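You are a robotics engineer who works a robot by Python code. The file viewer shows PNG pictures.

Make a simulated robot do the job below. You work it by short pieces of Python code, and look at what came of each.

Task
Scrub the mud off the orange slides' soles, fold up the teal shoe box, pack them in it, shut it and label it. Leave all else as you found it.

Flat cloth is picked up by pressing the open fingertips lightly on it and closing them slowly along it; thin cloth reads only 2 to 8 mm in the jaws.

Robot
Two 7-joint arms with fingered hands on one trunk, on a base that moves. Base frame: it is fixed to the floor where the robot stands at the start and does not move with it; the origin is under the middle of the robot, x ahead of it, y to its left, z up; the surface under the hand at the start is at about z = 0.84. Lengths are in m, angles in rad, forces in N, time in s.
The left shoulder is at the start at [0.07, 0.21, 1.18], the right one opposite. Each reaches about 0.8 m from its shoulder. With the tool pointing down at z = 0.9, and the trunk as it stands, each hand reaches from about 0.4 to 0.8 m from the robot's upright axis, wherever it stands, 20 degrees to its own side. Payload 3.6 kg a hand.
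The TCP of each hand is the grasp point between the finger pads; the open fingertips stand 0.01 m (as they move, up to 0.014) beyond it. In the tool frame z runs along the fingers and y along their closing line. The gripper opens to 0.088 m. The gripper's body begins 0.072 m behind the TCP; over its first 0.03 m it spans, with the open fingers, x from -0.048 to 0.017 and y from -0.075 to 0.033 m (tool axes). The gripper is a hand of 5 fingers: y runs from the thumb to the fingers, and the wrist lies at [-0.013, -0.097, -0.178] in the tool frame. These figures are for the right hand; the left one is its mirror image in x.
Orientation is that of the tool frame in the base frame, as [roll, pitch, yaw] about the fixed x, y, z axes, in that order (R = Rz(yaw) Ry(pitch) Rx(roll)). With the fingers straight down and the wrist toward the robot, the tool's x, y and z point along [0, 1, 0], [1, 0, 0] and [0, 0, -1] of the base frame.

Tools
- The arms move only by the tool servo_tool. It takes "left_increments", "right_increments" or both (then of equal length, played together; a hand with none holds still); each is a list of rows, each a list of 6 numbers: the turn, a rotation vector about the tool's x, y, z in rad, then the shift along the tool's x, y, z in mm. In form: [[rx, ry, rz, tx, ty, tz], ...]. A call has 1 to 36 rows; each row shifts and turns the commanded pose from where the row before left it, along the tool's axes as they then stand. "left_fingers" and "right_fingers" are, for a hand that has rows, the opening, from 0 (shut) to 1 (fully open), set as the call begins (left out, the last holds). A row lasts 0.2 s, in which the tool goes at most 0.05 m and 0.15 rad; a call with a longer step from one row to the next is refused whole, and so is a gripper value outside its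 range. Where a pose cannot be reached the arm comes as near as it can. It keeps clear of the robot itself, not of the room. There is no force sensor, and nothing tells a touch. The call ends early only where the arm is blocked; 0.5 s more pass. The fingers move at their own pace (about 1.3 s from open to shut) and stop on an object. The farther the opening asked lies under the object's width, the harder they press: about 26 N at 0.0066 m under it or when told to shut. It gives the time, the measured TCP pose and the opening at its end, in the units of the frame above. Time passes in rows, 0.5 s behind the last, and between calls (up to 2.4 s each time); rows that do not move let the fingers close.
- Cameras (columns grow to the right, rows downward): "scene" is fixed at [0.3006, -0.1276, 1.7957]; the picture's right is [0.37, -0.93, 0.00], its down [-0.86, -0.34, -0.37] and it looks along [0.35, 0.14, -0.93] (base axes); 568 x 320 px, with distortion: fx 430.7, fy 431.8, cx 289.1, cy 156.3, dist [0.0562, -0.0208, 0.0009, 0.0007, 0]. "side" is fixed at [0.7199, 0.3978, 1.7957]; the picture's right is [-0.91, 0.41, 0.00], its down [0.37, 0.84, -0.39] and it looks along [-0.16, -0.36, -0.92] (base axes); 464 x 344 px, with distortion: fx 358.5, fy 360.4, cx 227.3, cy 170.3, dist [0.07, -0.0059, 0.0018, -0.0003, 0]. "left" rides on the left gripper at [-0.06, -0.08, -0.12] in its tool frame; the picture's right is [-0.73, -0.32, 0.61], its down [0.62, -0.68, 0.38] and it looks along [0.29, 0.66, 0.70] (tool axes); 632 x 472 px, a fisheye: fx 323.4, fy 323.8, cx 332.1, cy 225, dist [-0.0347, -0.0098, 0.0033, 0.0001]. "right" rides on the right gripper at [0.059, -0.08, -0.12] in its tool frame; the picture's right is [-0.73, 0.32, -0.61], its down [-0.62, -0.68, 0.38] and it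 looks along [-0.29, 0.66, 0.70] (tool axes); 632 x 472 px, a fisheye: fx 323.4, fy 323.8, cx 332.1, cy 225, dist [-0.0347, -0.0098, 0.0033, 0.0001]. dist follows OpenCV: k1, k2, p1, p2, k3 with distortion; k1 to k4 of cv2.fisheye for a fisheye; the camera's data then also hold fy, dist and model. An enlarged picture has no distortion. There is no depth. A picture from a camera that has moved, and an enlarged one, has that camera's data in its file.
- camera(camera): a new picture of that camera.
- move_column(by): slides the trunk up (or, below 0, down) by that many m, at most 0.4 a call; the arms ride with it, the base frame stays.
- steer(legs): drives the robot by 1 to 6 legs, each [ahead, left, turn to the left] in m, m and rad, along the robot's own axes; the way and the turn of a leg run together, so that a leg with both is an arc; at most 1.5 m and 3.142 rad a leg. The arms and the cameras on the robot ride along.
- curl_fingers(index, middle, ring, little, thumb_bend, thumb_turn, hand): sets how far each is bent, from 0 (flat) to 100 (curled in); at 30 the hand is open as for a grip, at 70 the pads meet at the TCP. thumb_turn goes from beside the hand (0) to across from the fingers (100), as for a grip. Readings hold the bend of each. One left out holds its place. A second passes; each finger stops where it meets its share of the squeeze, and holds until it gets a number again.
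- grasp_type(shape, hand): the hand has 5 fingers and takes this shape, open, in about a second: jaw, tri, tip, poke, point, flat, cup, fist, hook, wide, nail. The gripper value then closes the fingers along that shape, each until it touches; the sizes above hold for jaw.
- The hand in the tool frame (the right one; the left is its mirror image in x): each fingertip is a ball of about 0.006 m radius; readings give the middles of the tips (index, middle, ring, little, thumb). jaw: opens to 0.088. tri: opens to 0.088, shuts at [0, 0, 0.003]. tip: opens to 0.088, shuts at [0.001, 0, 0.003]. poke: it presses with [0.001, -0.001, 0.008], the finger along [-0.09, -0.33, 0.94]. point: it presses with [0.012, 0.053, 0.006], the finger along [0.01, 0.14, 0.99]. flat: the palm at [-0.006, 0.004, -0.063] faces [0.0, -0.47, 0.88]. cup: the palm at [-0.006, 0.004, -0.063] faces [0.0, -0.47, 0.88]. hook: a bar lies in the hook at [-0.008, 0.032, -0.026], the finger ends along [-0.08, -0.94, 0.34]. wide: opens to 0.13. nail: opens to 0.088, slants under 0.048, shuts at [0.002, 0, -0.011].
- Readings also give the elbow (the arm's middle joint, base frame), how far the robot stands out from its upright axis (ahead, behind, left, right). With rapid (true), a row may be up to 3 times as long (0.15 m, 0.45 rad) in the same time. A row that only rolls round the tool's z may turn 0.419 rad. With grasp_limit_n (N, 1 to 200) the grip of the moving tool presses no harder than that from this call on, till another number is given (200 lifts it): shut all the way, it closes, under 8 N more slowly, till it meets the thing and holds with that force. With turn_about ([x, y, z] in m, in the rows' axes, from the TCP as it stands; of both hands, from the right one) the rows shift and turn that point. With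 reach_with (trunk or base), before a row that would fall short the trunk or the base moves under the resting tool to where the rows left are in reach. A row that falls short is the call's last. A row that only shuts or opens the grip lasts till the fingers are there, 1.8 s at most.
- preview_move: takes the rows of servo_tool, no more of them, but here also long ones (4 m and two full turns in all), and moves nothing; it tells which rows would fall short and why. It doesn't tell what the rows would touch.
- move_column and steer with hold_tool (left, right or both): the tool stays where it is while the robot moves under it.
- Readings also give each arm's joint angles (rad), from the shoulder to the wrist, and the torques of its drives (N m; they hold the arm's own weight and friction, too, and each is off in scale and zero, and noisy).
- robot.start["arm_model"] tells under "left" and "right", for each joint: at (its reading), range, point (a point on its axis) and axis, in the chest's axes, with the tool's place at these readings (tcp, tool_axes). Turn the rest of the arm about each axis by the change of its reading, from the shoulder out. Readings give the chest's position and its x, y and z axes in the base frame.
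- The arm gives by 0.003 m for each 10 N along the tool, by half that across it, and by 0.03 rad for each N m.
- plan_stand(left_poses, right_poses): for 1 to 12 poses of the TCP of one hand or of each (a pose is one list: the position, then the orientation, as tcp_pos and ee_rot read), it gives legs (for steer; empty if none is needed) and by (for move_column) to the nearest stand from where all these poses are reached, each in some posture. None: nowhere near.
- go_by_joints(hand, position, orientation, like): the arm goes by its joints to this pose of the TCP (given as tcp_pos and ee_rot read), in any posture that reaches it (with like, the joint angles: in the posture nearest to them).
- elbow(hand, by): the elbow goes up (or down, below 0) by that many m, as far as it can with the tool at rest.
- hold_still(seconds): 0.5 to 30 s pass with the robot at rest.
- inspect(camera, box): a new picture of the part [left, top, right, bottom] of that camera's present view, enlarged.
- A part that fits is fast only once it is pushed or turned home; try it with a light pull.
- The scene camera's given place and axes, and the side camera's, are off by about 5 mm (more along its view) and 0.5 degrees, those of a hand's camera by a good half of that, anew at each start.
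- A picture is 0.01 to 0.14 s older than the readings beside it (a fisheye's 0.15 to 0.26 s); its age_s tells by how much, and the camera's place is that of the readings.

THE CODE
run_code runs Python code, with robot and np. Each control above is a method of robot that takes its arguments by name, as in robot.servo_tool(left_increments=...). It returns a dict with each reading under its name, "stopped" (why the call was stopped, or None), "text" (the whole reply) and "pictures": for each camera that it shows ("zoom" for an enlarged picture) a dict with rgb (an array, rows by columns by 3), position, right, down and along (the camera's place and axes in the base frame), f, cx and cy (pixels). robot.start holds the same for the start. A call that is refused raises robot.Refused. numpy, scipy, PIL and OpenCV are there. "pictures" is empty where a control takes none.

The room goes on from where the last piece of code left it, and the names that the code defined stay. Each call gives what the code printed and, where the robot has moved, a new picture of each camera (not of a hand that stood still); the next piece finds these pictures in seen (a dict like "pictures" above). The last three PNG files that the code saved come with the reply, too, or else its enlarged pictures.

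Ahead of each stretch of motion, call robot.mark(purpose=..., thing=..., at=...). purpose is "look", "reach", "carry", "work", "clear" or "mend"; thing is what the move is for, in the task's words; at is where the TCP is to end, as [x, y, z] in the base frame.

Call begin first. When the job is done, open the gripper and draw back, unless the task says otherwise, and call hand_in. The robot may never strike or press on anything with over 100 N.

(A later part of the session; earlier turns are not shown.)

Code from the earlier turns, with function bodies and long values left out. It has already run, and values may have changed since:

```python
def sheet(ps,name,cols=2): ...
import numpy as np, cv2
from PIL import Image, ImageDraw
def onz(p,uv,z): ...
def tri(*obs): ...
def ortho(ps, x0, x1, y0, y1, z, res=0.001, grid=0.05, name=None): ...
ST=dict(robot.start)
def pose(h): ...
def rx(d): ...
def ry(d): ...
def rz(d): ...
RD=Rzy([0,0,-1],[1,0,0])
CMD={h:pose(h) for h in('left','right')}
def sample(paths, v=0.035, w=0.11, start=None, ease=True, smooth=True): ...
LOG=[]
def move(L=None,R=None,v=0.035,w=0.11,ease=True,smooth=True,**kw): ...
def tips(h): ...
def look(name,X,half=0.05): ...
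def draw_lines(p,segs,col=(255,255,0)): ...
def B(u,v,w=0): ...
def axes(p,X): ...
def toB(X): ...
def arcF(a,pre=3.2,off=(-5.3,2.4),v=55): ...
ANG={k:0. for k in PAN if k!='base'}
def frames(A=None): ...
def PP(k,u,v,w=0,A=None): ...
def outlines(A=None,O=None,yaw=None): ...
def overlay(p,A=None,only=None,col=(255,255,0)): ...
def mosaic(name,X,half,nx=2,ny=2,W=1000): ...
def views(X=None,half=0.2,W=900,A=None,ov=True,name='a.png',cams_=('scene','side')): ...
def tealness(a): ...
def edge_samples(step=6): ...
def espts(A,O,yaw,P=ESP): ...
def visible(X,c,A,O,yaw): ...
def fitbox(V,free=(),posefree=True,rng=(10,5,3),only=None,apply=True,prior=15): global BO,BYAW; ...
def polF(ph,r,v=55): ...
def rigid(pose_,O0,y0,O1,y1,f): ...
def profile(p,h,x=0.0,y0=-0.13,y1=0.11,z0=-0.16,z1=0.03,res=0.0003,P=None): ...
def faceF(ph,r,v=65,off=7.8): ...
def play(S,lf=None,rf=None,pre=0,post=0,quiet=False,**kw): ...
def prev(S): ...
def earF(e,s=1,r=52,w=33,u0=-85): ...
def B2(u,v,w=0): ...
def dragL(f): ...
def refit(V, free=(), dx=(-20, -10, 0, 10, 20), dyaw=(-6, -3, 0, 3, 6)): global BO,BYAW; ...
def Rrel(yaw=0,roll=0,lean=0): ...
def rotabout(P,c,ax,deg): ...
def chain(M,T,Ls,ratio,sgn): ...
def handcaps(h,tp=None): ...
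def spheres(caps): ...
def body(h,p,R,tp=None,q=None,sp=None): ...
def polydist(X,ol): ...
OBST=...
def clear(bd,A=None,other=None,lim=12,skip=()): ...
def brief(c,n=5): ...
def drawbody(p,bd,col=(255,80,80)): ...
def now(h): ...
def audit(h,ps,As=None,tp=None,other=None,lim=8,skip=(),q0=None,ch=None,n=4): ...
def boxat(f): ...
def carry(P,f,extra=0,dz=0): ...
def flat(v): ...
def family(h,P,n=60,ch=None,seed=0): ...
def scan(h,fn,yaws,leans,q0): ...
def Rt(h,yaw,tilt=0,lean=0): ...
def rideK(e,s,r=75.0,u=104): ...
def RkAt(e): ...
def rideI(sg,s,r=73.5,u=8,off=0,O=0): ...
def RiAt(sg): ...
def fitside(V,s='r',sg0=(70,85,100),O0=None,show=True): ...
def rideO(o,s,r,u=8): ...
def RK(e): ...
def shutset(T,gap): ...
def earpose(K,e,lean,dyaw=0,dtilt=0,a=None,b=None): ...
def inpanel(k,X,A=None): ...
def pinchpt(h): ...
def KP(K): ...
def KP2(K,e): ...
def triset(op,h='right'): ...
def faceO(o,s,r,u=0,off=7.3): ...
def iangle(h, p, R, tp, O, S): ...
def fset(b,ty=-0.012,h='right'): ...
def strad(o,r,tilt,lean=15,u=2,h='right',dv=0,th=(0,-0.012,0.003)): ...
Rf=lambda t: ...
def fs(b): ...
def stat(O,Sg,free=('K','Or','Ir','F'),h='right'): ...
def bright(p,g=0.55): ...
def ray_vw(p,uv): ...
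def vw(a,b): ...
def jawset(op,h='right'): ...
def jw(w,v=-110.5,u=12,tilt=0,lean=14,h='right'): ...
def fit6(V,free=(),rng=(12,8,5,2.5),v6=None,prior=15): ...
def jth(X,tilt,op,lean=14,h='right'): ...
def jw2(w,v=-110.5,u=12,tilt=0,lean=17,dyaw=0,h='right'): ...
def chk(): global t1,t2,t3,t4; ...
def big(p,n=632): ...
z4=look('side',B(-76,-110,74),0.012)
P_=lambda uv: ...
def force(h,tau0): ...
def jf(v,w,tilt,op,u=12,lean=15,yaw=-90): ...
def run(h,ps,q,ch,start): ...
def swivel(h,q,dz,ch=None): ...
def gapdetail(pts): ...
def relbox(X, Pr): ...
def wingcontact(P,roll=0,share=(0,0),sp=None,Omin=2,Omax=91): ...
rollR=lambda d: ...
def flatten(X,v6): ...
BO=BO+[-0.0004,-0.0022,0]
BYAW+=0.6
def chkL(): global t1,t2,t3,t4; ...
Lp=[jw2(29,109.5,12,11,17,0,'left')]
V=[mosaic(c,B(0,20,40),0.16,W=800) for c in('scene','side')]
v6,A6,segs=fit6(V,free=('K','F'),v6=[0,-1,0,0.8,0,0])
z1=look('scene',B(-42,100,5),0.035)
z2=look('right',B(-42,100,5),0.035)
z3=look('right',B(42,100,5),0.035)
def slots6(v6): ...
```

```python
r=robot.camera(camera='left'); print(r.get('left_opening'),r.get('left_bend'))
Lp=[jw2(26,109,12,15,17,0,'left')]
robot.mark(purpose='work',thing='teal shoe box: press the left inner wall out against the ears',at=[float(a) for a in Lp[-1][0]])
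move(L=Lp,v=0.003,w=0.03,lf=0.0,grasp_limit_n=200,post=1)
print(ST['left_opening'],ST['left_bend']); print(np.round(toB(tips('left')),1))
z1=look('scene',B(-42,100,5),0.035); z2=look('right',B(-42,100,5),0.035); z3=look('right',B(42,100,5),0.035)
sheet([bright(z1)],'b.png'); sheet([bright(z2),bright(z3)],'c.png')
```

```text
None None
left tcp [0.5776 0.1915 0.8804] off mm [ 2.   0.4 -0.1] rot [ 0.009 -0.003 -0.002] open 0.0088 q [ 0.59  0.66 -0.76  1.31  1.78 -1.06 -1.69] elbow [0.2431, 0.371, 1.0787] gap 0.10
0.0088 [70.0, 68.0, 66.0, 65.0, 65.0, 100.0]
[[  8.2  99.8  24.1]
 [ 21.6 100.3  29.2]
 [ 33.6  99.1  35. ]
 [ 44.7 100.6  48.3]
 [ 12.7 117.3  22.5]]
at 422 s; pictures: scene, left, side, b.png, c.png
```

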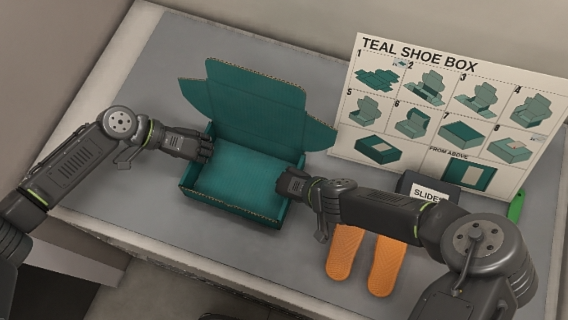

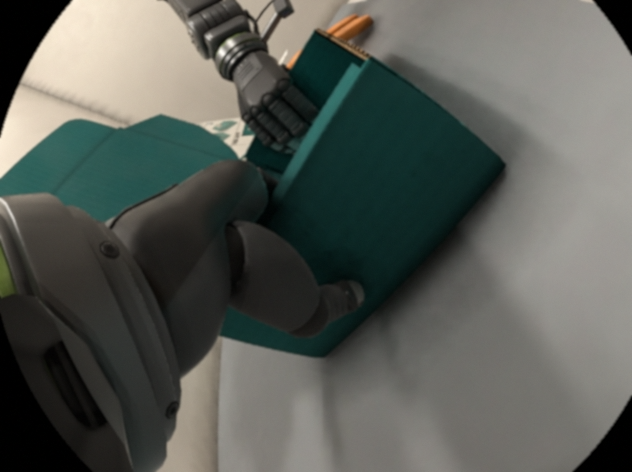

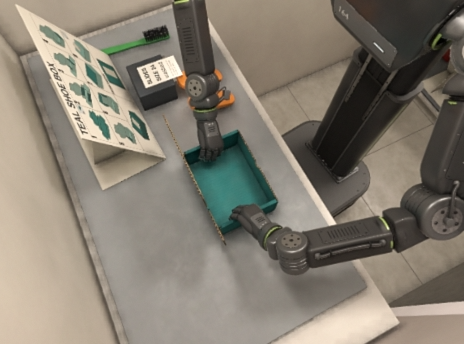

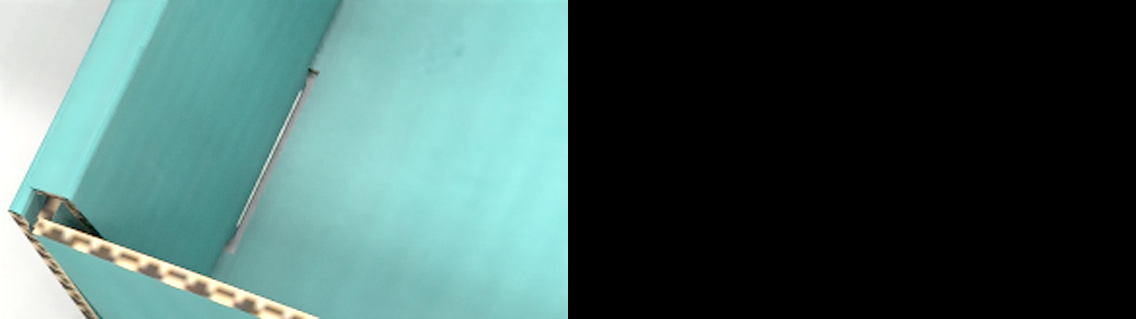

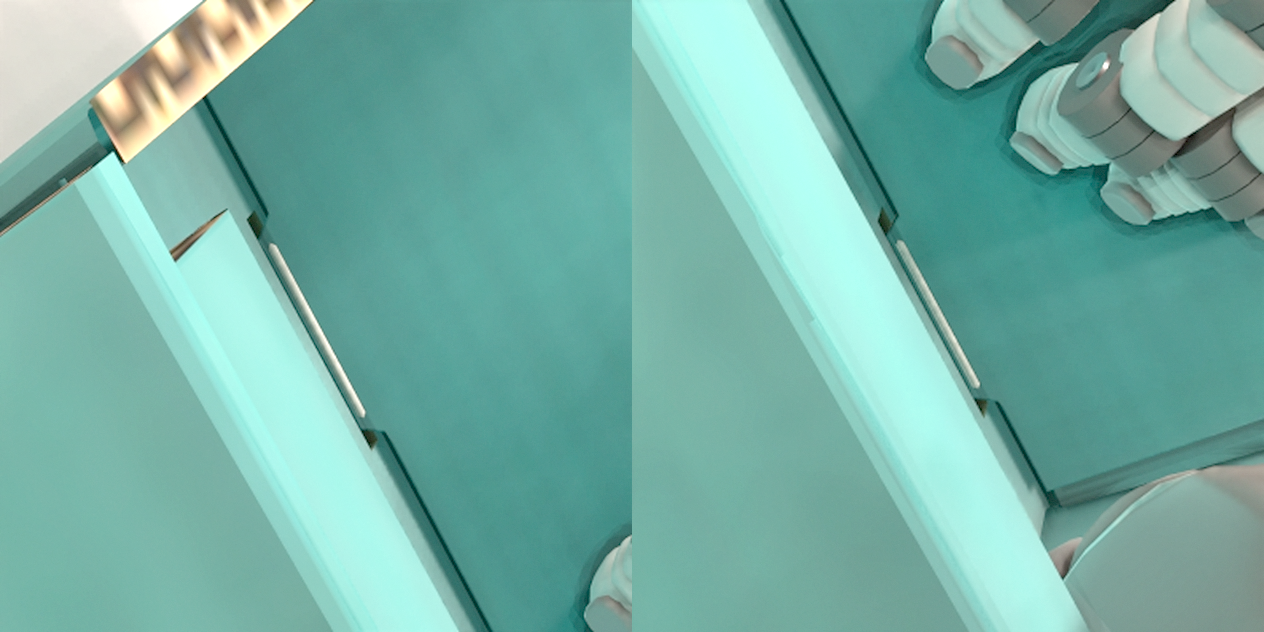

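```python
tauL0=list(ST['left_joint torques'])
Lp=[jw2(w,109,12,t,17,0,'left') for w,t in((21,13),(16,11),(11,11),(6,11),(1,11),(-3,11),(-6,11),(-8.5,11))]
robot.mark(purpose='work',thing='teal shoe box: press the left tabs home',at=[float(a) for a in Lp[-1][0]])
try: play({'left':Lp},lf=0.0,grasp_limit_n=13)
except RuntimeError: pass
def chk2():
    global z1,z2,z3,z4
    print(ST['left_opening'],ST['left_bend'],'F',force('left',tauL0),'tcp',np.round(toB(pose('left')[0]),1)); 
    z1=look('scene',B(-42,100,5),0.035); z2=look('right',B(-42,100,5),0.035); z3=look('right',B(42,100,5),0.035); z4=look('left',B(-30,110,76),0.04)
    sheet([bright(z1),bright(z4)],'b.png'); sheet([bright(z2),bright(z3)],'c.png')
chk2()
```

```text
STOPPED: stopped in row 8 (left hand): the arm was blocked; the commanded pose is now the measured one
['stopped in row 8 (left hand): the arm was blocked; the commanded pose is now the measured one']
left tcp [0.5781 0.1919 0.8712] off mm [ 2.5  0.8 25.2] rot [-0.002 -0.003  0.001] open 0.0109 q [ 0.62  0.66 -0.81  1.3   1.73 -1.03 -1.67] elbow [0.2504, 0.3702, 1.0773] gap 0.10
0.0109 [69.0, 67.0, 65.0, 64.0, 65.0, 100.0] F [-3.4 -4.8 10.3] tcp [ 13.8 109.5  16.4]
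at 425 s; pictures: scene, left, side, b.png, c.png
```

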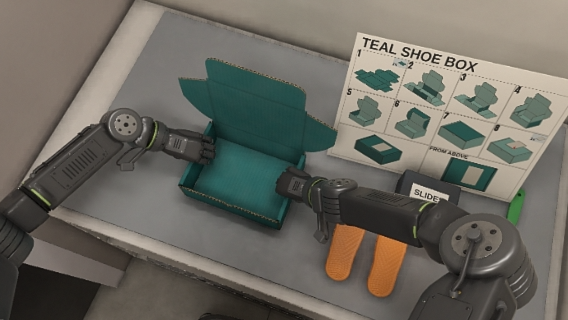

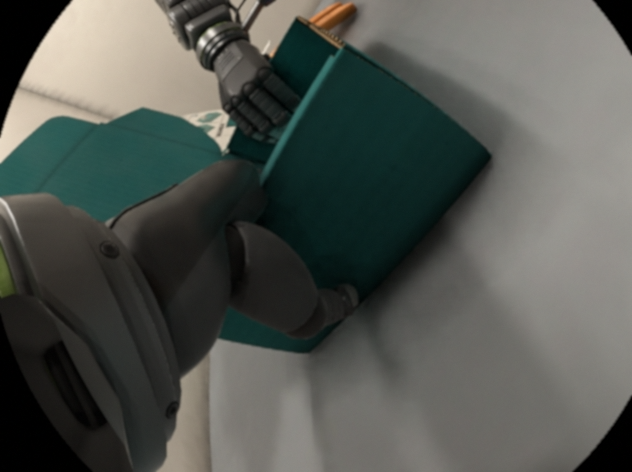

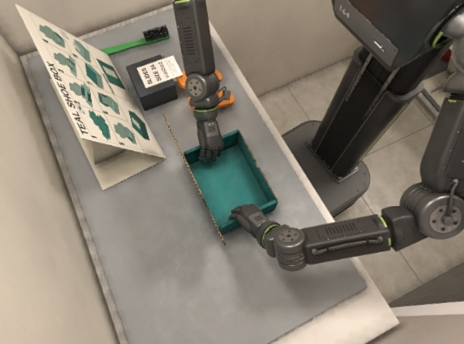

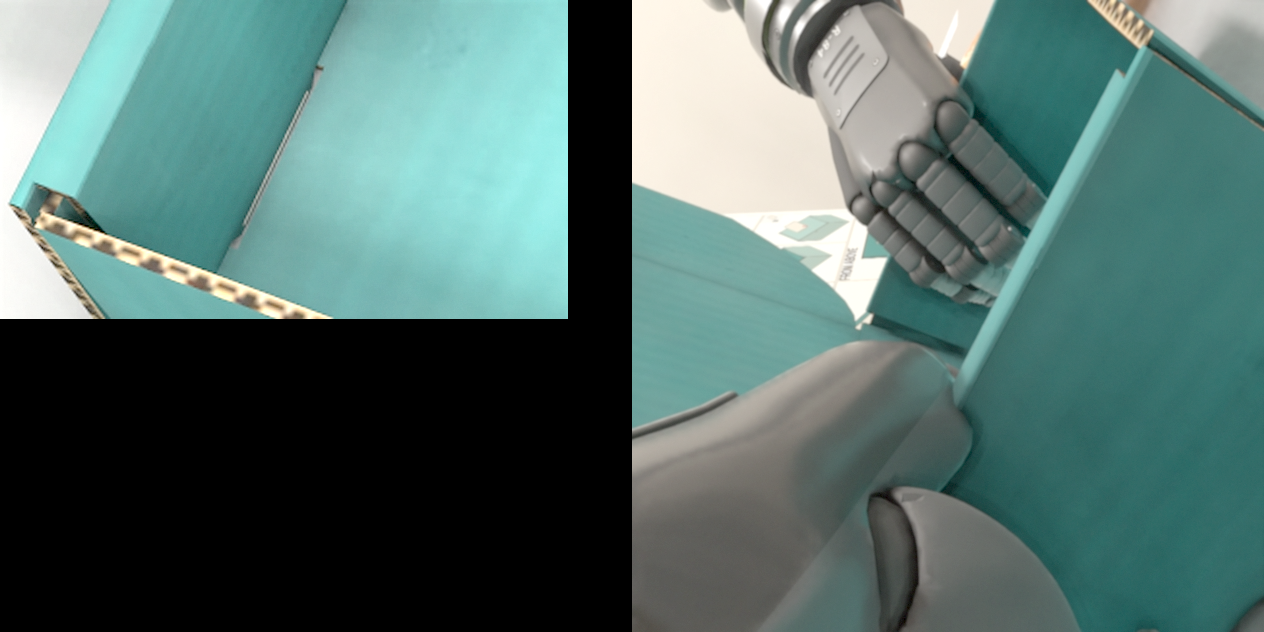

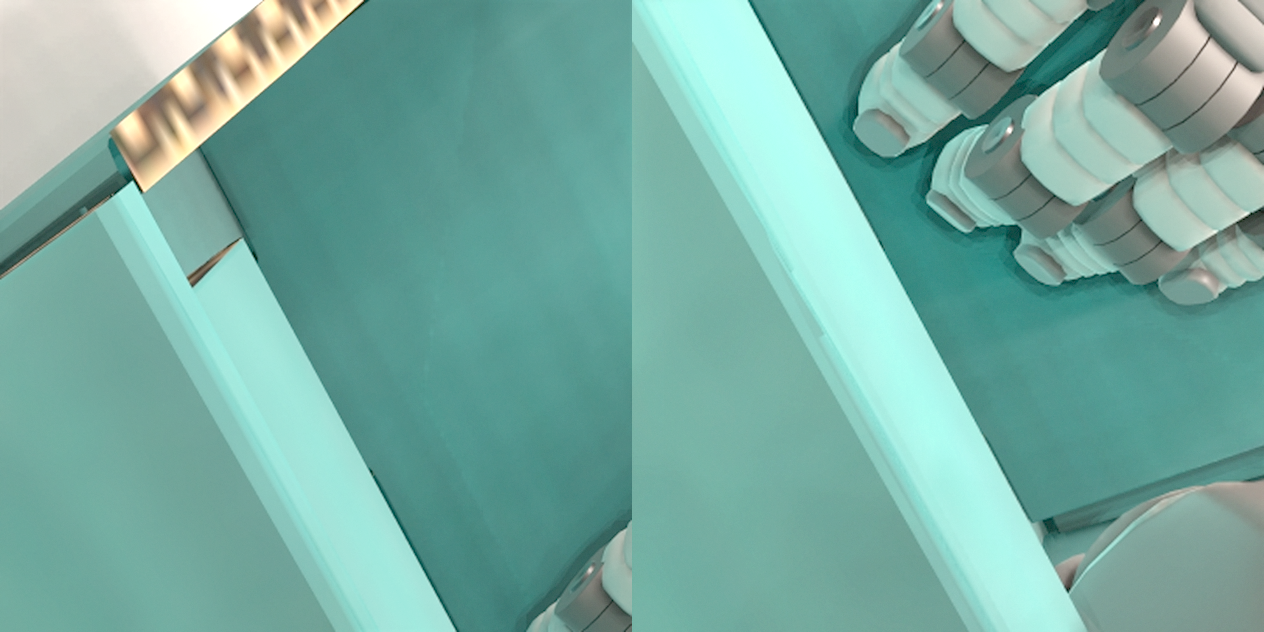

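```python
P0=CMD['right']
Rp=[(P0[0]+[0,-0.001,0.03],P0[1]),jw2(85,-113,8,8,16),jw2(105,-140,0,8,15)]
tp=jawset(0.42)
audit('right',Rp,tp=tp,lim=10)
S=sample({'right':Rp},v=0.022,w=0.08)
if prev(S):
    robot.mark(purpose='clear',thing='teal shoe box: let go of the right wall',at=[float(a) for a in Rp[-1][0]])
    play(S,rf=0.42,pre=2)
z2=look('right',B(-42,103,3),0.03); z3=look('right',B(42,103,3),0.03); z4=look('right',B(-70,108,76),0.02); z5=look('right',B(70,108,76),0.02)
sheet([bright(z2),bright(z3)],'b.png'); sheet([bright(z4),bright(z5)],'c.png')
z6=look('side',B(-42,-103,3),0.035); z7=look('side',B(42,-103,3),0.035);sheet([bright(z6),bright(z7)],'a.png')
```

```text
0 [   8. -110.   44.] e0.000 m0.18 [-2.5  0.1 -2.6] 
1 [   8. -112.   85.] e0.000 m0.20 [-2.5  0.  -2.6] 
2 [  -0. -139.  105.] e0.000 m0.09 [-2.5 -0.  -2.6] 
6 rows; every row is in reach
right tcp [ 0.5741 -0.0581  0.9561] off mm [ 2.8 -0.7 -3.2] rot [ 0.001 -0.001 -0.003] open 0.0367 q [ 1.81  0.66 -2.45  1.87 -2.56 -0.02 -2.55] elbow [0.456, -0.3725, 1.3147] gap 0.20
at 429 s; pictures: scene, right, side, b.png, c.png, a.png
```

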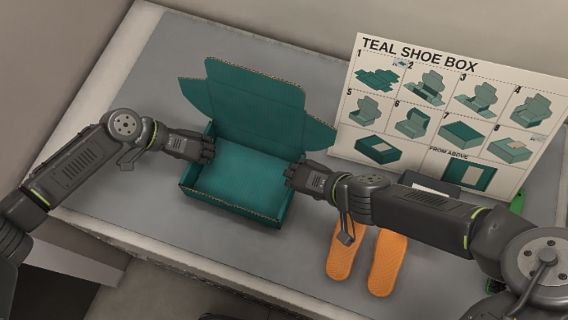

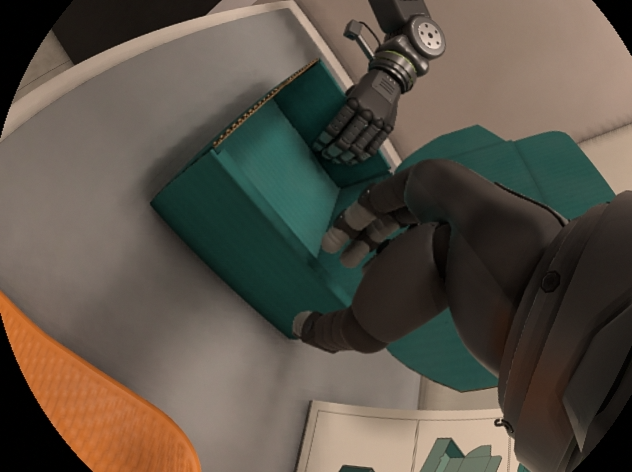

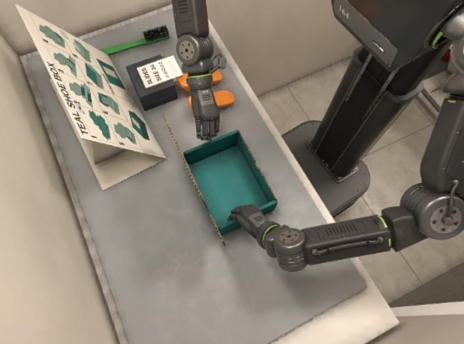

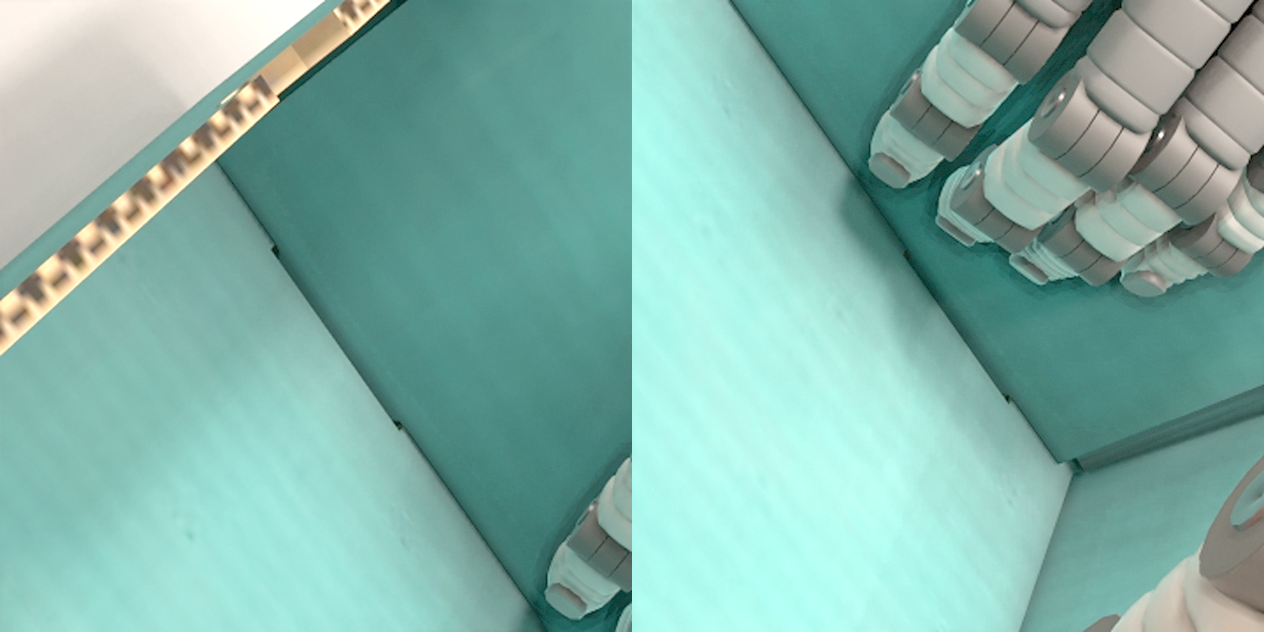

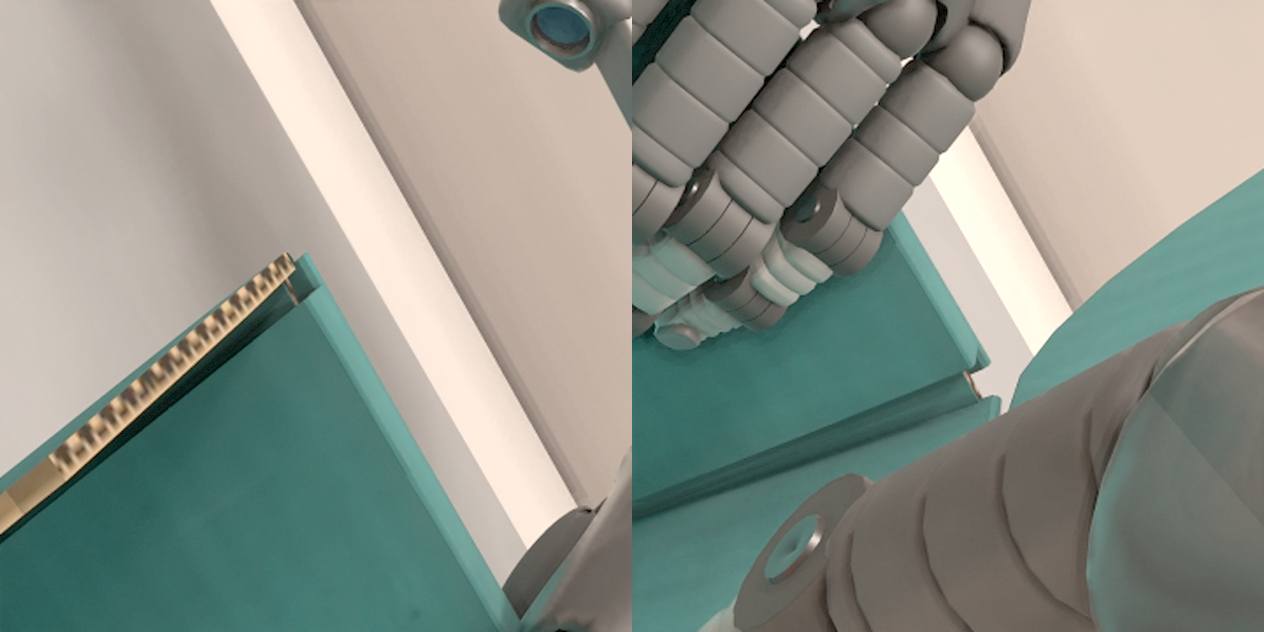

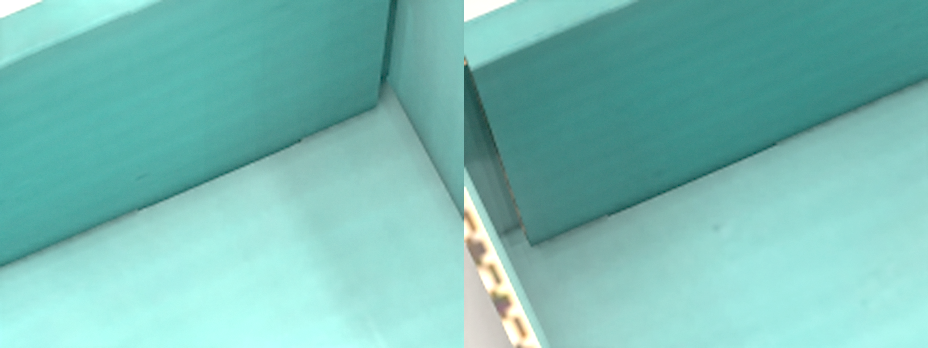

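```python
Lp=[jw2(22,109,12,11,17,0,'left'),jw2(30,109,12,11,17,0,'left')]
robot.mark(purpose='clear',thing='teal shoe box: let go of the left wall',at=[float(a) for a in Lp[-1][0]])
play({'left':Lp},lf=0.33,pre=1,grasp_limit_n=200)
z2=look('right',B(-42,103,3),0.03); z3=look('right',B(42,103,3),0.03); z1=look('scene',B(-42,100,5),0.035); z4=look('left',B(-30,110,76),0.04)
sheet([bright(z2),bright(z3)],'b.png'); sheet([bright(z1),bright(z4)],'c.png')
print(np.round(toB(tips('left')),1))
```

```text
left tcp [0.577  0.1915 0.8804] off mm [ 1.4  0.4 -4.1] rot [-0.006 -0.005  0.005] open 0.0294 q [ 0.61  0.69 -0.81  1.36  1.73 -1.02 -1.63] elbow [0.2474, 0.3742, 1.0853] gap 0.09
[[  8.4  88.3  24.9]
 [ 22.6  89.8  29.3]
 [ 34.7  89.6  36.3]
 [ 44.   90.9  49.9]
 [ 13.5 129.9  18.7]]
at 431 s; pictures: scene, left, side, b.png, c.png
```

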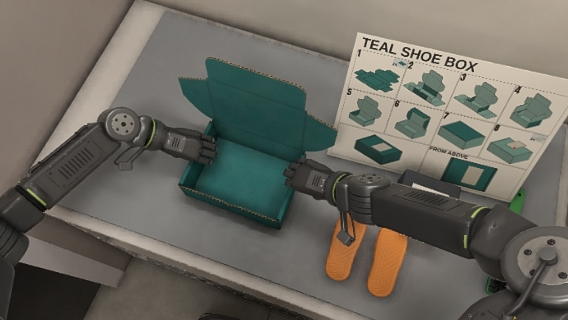

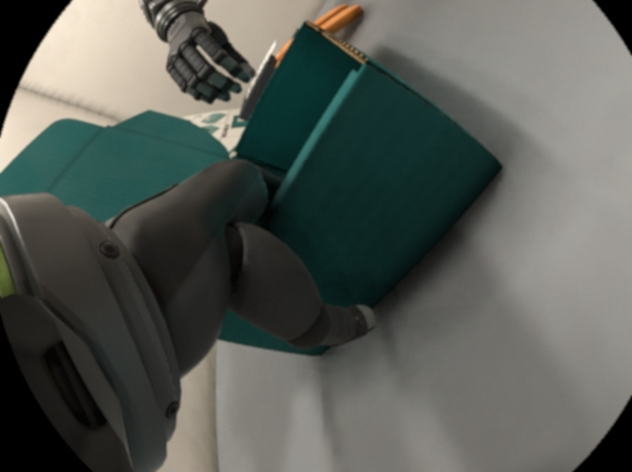

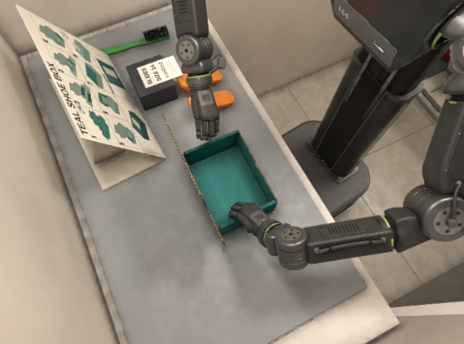

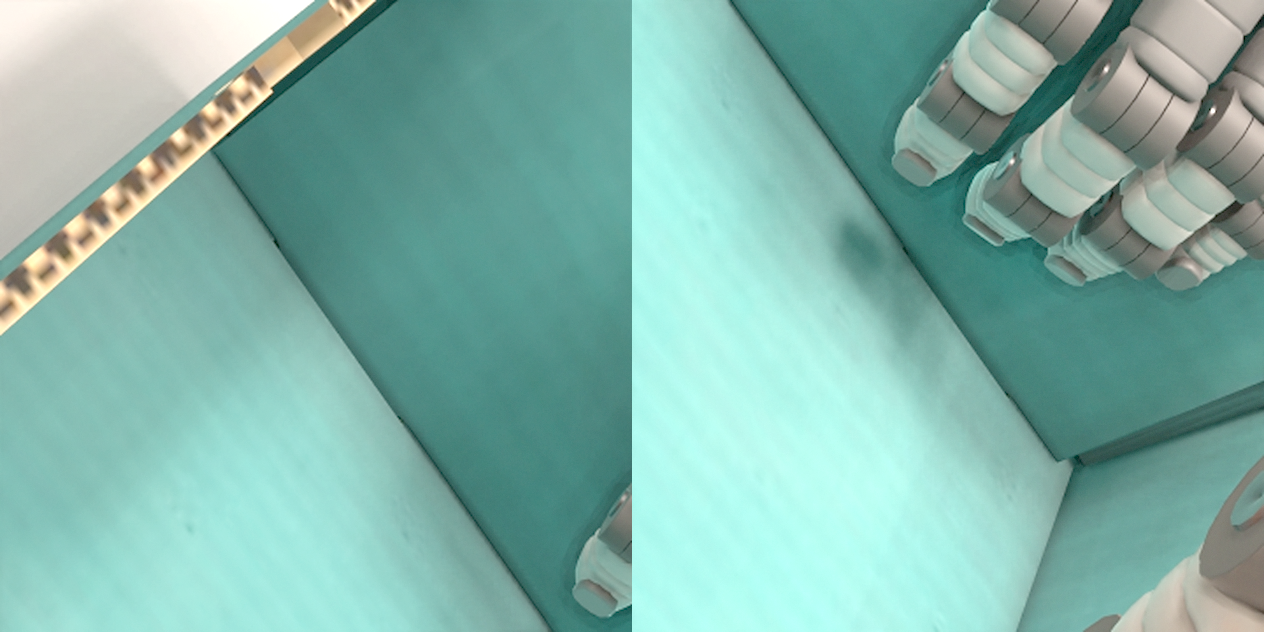

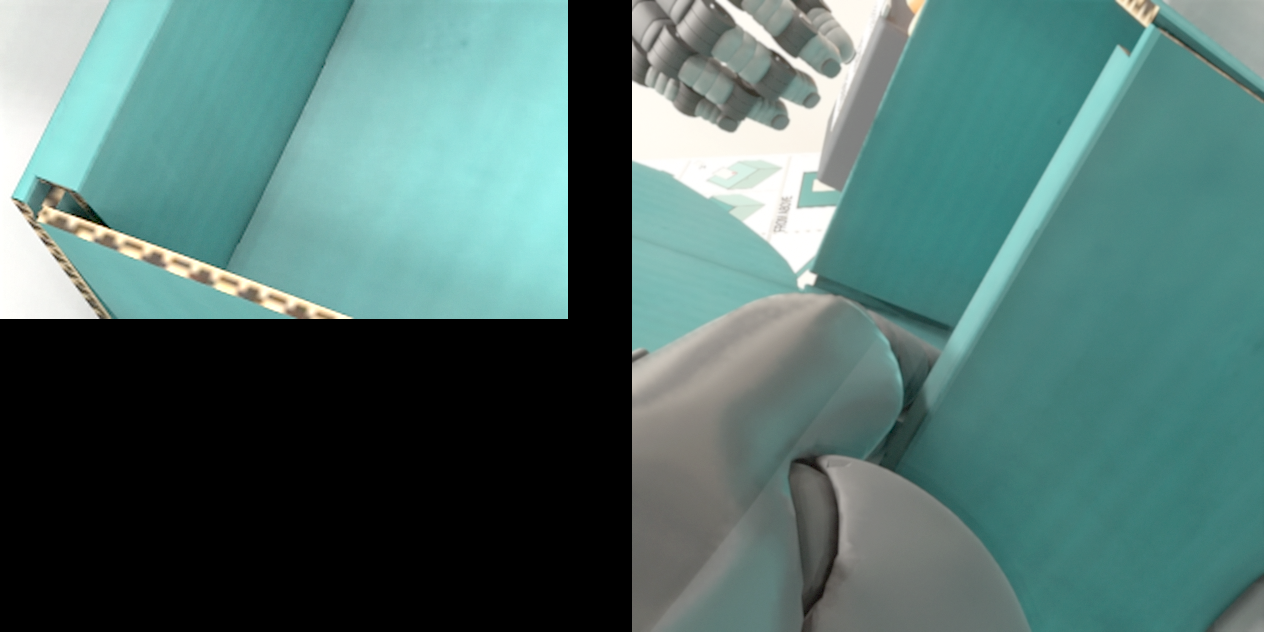

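```python
a=mosaic('scene',np.array([0.51,-0.22,0.89]),0.11,W=800); b=mosaic('side',np.array([0.51,-0.22,0.89]),0.11,W=800)
sheet([a,b],'a.png'); VA=[a,b]
c=mosaic('scene',np.array([0.78,-0.26,0.99]),0.24,nx=3,ny=3,W=1300); Image.fromarray(c['rgb']).save('b.png')
l=look('left',np.array([0.51,-0.2,0.89]),0.1); r_=look('right',np.array([0.52,-0.17,0.89]),0.09); sheet([l,r_],'c.png')
```

```text
at 431 s; pictures: a.png, b.png, c.png
```

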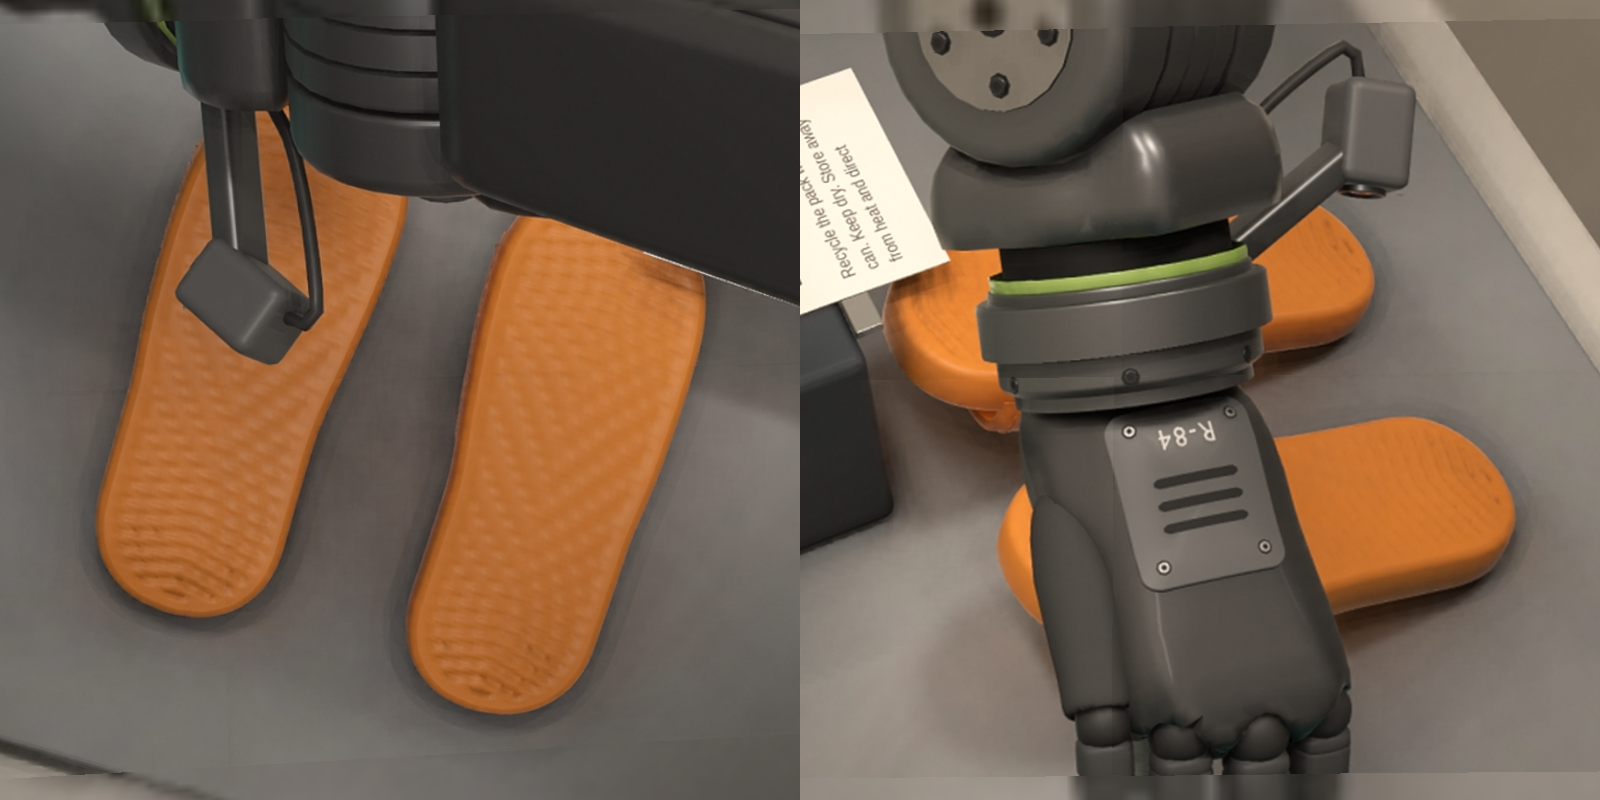

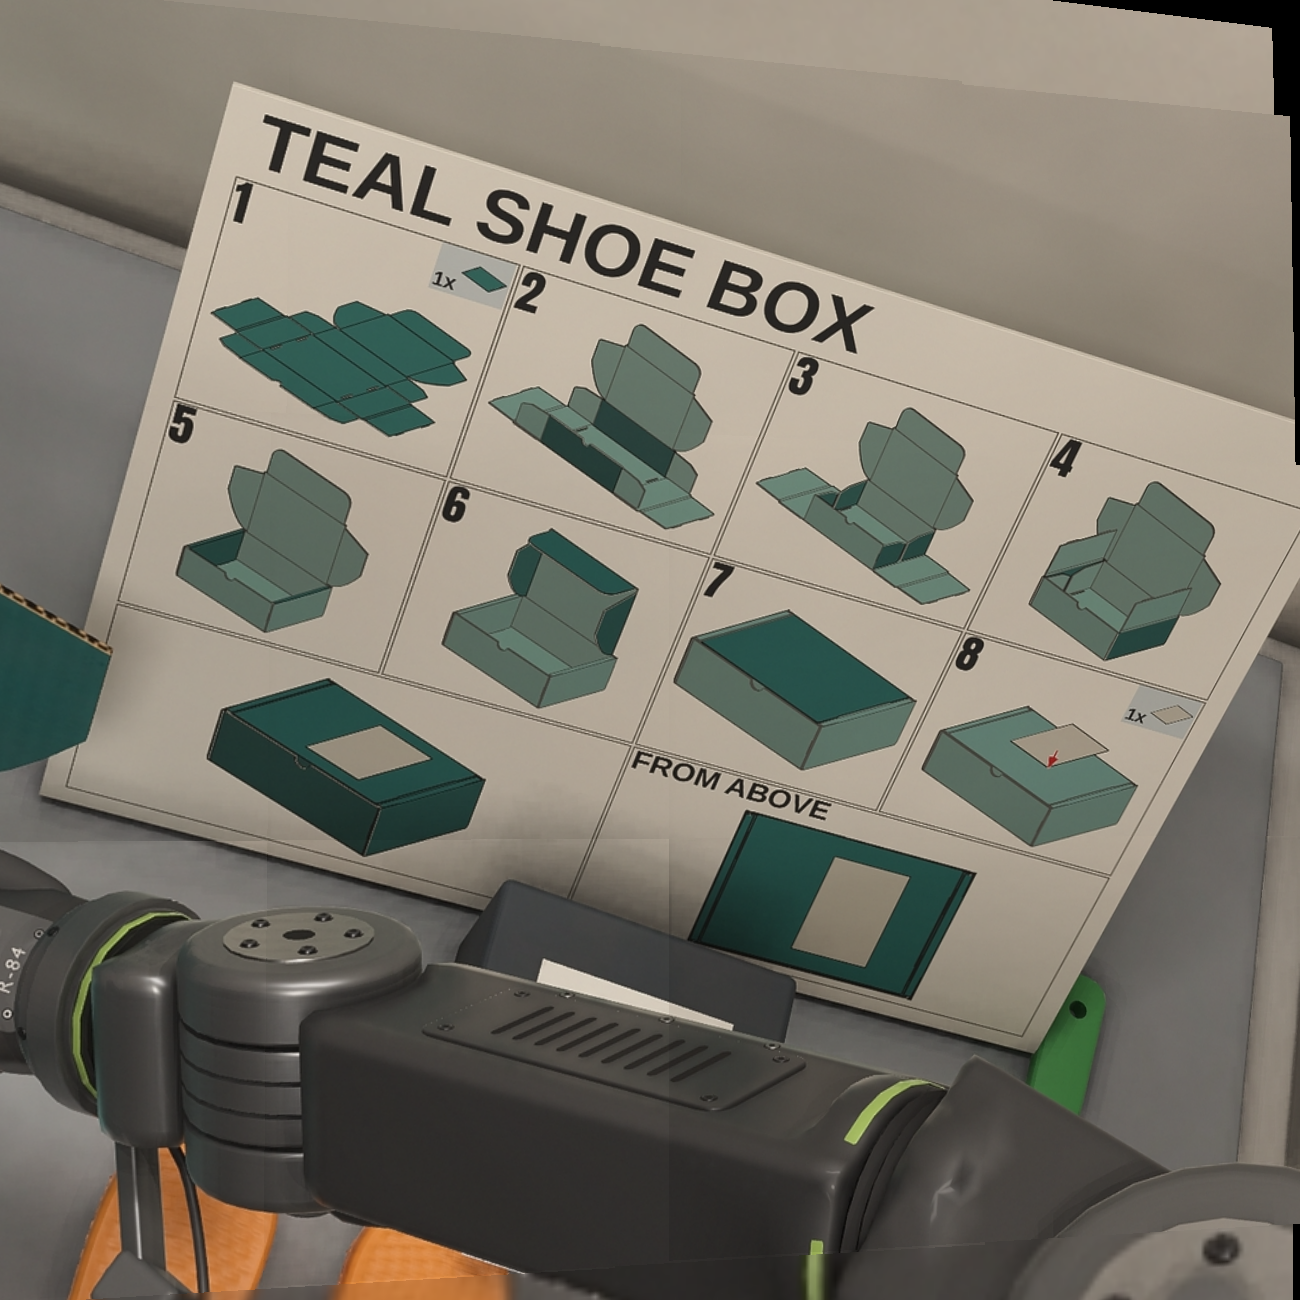

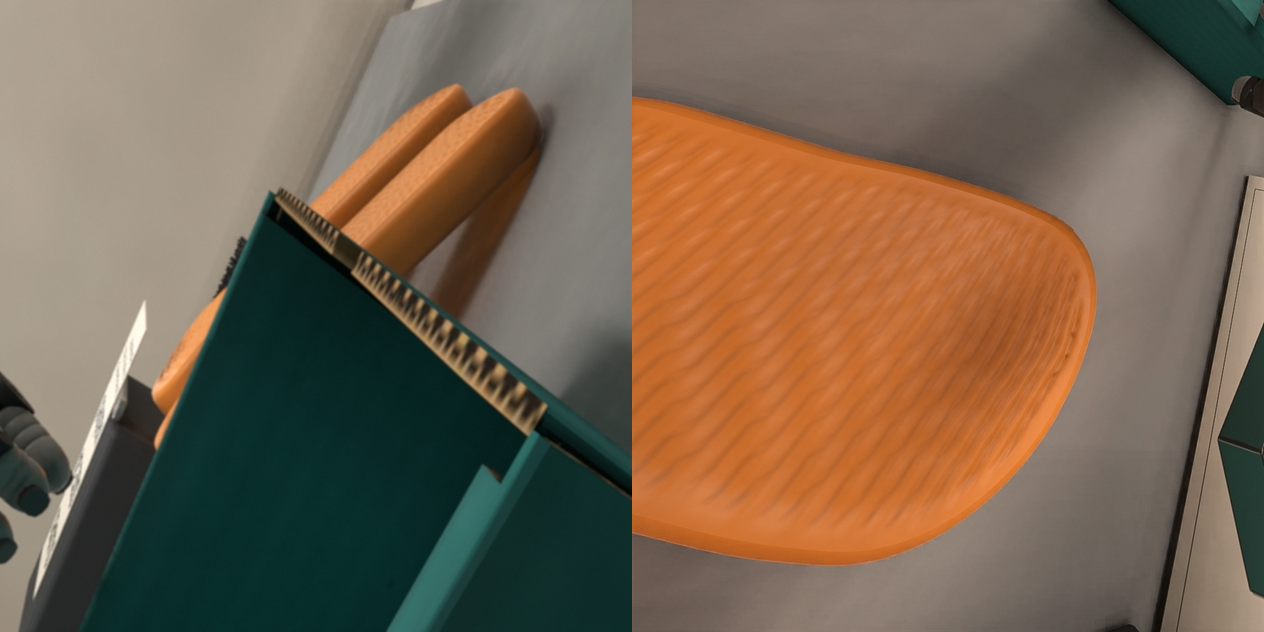

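```python
def orange(p):
    a=p['rgb'].astype(float); return ((a[...,0]>a[...,2]*1.9)&(a[...,0]>a[...,1]*1.35)&(a[...,0]>70)).astype(np.uint8)
for z in(0.862,0.868):
    print(z,'heelA',np.round(onz(VA[0],(175,614),z),4),np.round(onz(VA[1],(715,520),z),4),'heelB',np.round(onz(VA[0],(480,711),z),4),np.round(onz(VA[1],(574,283),z),4))
for z in(0.905,0.912):
    print(z,'toeA',np.round(onz(VA[1],(199,548),z),4),'toeB',np.round(onz(VA[1],(84,315),z),4))
# hull from masks in several views
views_=[VA[0],VA[1],r_,l]
o=[ortho(p,0.41,0.62,-0.31,-0.12,z,res=0.0004,grid=0.02) for p,z in((VA[0],0.875),(VA[1],0.895),(r_,0.91))]
Image.fromarray(np.hstack(o)).save('a.png')
print(OBST)
V=[mosaic(c,B(20,0,70),0.2,W=800) for c in('scene','side')]
ANG.update(Ol=90,Sl=90,Il=90,fel=90,kel=90,F=88,K=85)
fitbox(V,free=('F','K','D'),rng=(6,4,2.5)); print(BO,BYAW); sheet([overlay(p) for p in V],'b.png')
```

```text
0.862 heelA [ 0.4378 -0.182   0.862 ] [ 0.4404 -0.1647  0.862 ] heelB [ 0.4399 -0.2716  0.862 ] [ 0.4419 -0.2562  0.862 ]
0.868 heelA [ 0.4369 -0.1816  0.868 ] [ 0.4421 -0.1611  0.868 ] heelB [ 0.439  -0.2707  0.868 ] [ 0.4437 -0.252   0.868 ]
0.905 toeA [ 0.5803 -0.1878  0.905 ] toeB [ 0.5815 -0.2733  0.905 ]
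0.912 toeA [ 0.5814 -0.1832  0.912 ] toeB [ 0.5826 -0.268   0.912 ]
{'disp': (array([ 0.65 , -0.304,  0.89 ]), array([0.06 , 0.061, 0.04 ])), 'slideA0': (array([ 0.4615, -0.175 ,  0.868 ]), array([0.0235, 0.031 , 0.018 ])), 'slideA1': (array([ 0.5075, -0.175 ,  0.8775]), array([0.0225, 0.031 , 0.0275])), 'slideA2': (array([ 0.5575, -0.175 ,  0.8885]), array([0.0275, 0.031 , 0.0385])), 'slideB0': (array([ 0.4615, -0.264 ,  0.868 ]), array([0.0235, 0.031 , 0.018 ])), 'slideB1': (array([ 0.5075, -0.264 ,  0.8775]), array([0.0225, 0.031 , 0.0275])), 'slideB2': (array([ 0.5575, -0.264 ,  0.8885]), array([0.0275, 0.031 , 0.0385]))}
fit shift [ 1.74  0.05 -0.29] {'F': (90.1, '38/66'), 'K': (86.1, '0/0'), 'D': (-0.6, '0/0')} inl 190/295
[0.5693 0.0821 0.8548] 1.4135288742325394
at 431 s; pictures: a.png, b.png
```

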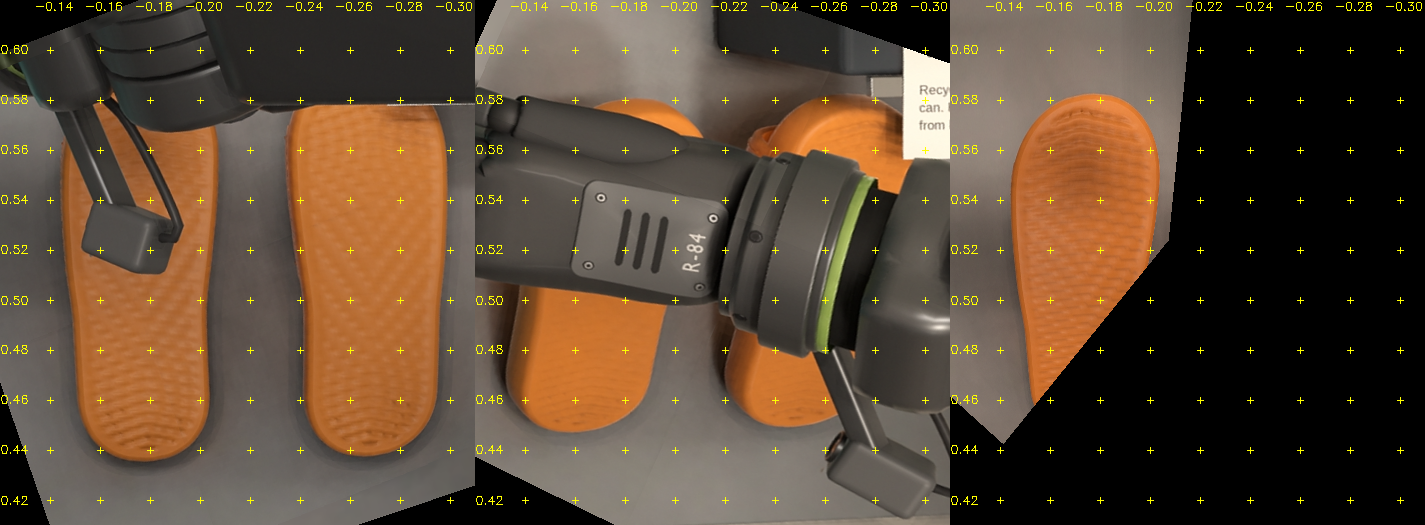

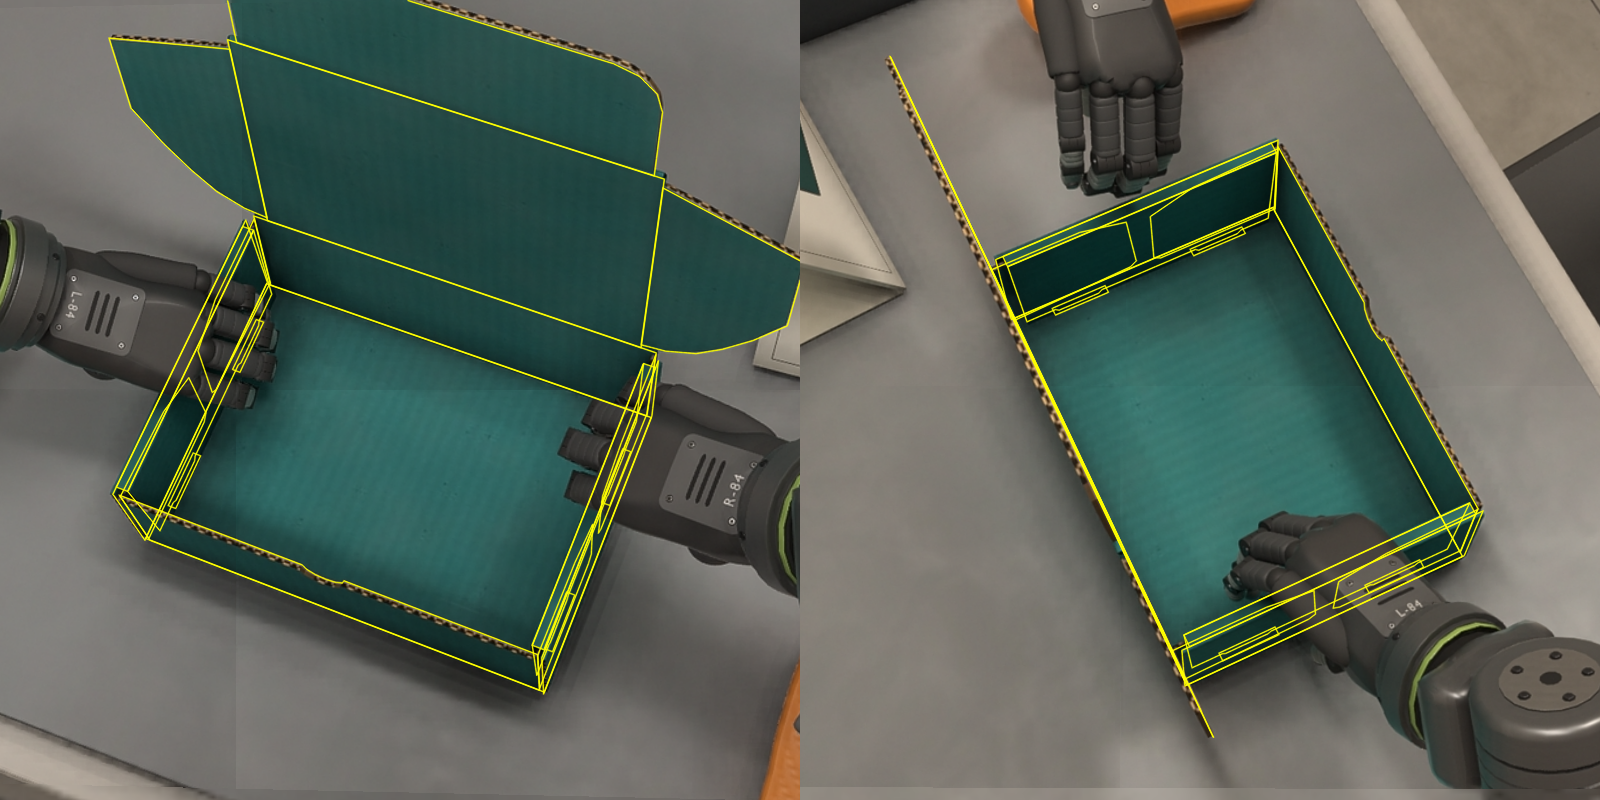

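```python
def Rw(h,yaw,tilt=0,lean=0): return rz(yaw)@RD@rx(-tilt)@ry(-lean if h=='right' else lean)
GA=np.array([0.508,-0.176,0.886]); GB=np.array([0.510,-0.2675,0.886])
uG=78-(0.582-0.508)*1000
for h,yaw in(('right',90),('right',75),('left',-90)):
  for lean in(22,12):
    R=Rw(h,yaw,0,lean); Rb=rz(BYAW)@R
    ps=[(GA+[0,0,0.07],R),(GA,R),(GA+[0,0,0.11],R),(B(uG,42,140),Rb),(B(uG,42,33),Rb),(B(uG,42,110),Rb),(GB+[0,0,0.07],R),(GB,R),(GB+[-0.03,0,0.01],R),(GB+[-0.03,0,0.11],R),(B(uG,-36,140),Rb),(B(uG,-36,33),Rb)]
    q=np.array(ST[h+'_joint angles']); st=CMD[h]; out=[]
    for P in ps:
        o,Q=run(h,[P],q,None,st); q=Q[-1]; st=P; out.append('%.2f/%.3f'%(o[0],o[2]))
    print(h,yaw,lean,' '.join(out),np.round(q,2))
```

```text
right 90 22 0.01/0.016 0.08/0.000 0.01/0.073 0.01/0.028 0.33/0.000 0.33/0.000 0.01/0.233 0.01/0.212 0.01/0.111 0.01/0.186 0.01/0.169 0.30/0.000 [ 1.48  0.36 -2.18  1.65 -2.57  0.35 -2.64]
right 90 12 0.01/0.132 0.01/0.083 0.01/0.165 0.01/0.128 0.01/0.000 0.01/0.001 0.01/0.302 0.01/0.370 0.01/0.285 0.01/0.304 0.01/0.214 0.01/0.000 [ 1.67  0.18 -2.48  1.54 -2.42  0.04 -2.4 ]
right 75 22 0.12/0.000 0.07/0.000 0.10/0.000 0.14/0.000 0.27/0.000 0.30/0.000 0.01/0.058 0.01/0.014 0.06/0.000 0.01/0.043 0.01/0.196 0.01/0.336 [-1.15  2.56  0.77  1.93 -2.86  0.61 -1.85]
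right 75 12 0.08/0.000 0.20/0.000 0.01/0.000 0.11/0.000 0.43/0.000 0.43/0.000 0.01/0.127 0.01/0.115 0.01/0.060 0.01/0.139 0.01/0.110 0.42/0.000 [ 1.46  0.35 -2.13  1.62 -2.39  0.44 -2.52]
left -90 22 0.33/0.000 0.42/0.000 0.29/0.000 0.30/0.000 0.52/0.000 0.55/0.000 0.16/0.000 0.14/0.000 0.18/0.000 0.18/0.000 0.23/0.000 0.60/0.000 [ 0.97  0.57 -1.44  1.6   1.27 -0.67 -0.9 ]
left -90 12 0.34/0.000 0.40/0.000 0.32/0.000 0.33/0.000 0.40/0.000 0.43/0.000 0.14/0.000 0.10/0.000 0.15/0.000 0.16/0.000 0.22/0.000 0.49/0.000 [ 1.01  0.51 -1.44  1.47  1.5  -0.8  -0.99]
at 431 s; pictures: none, as the robot has not moved
```

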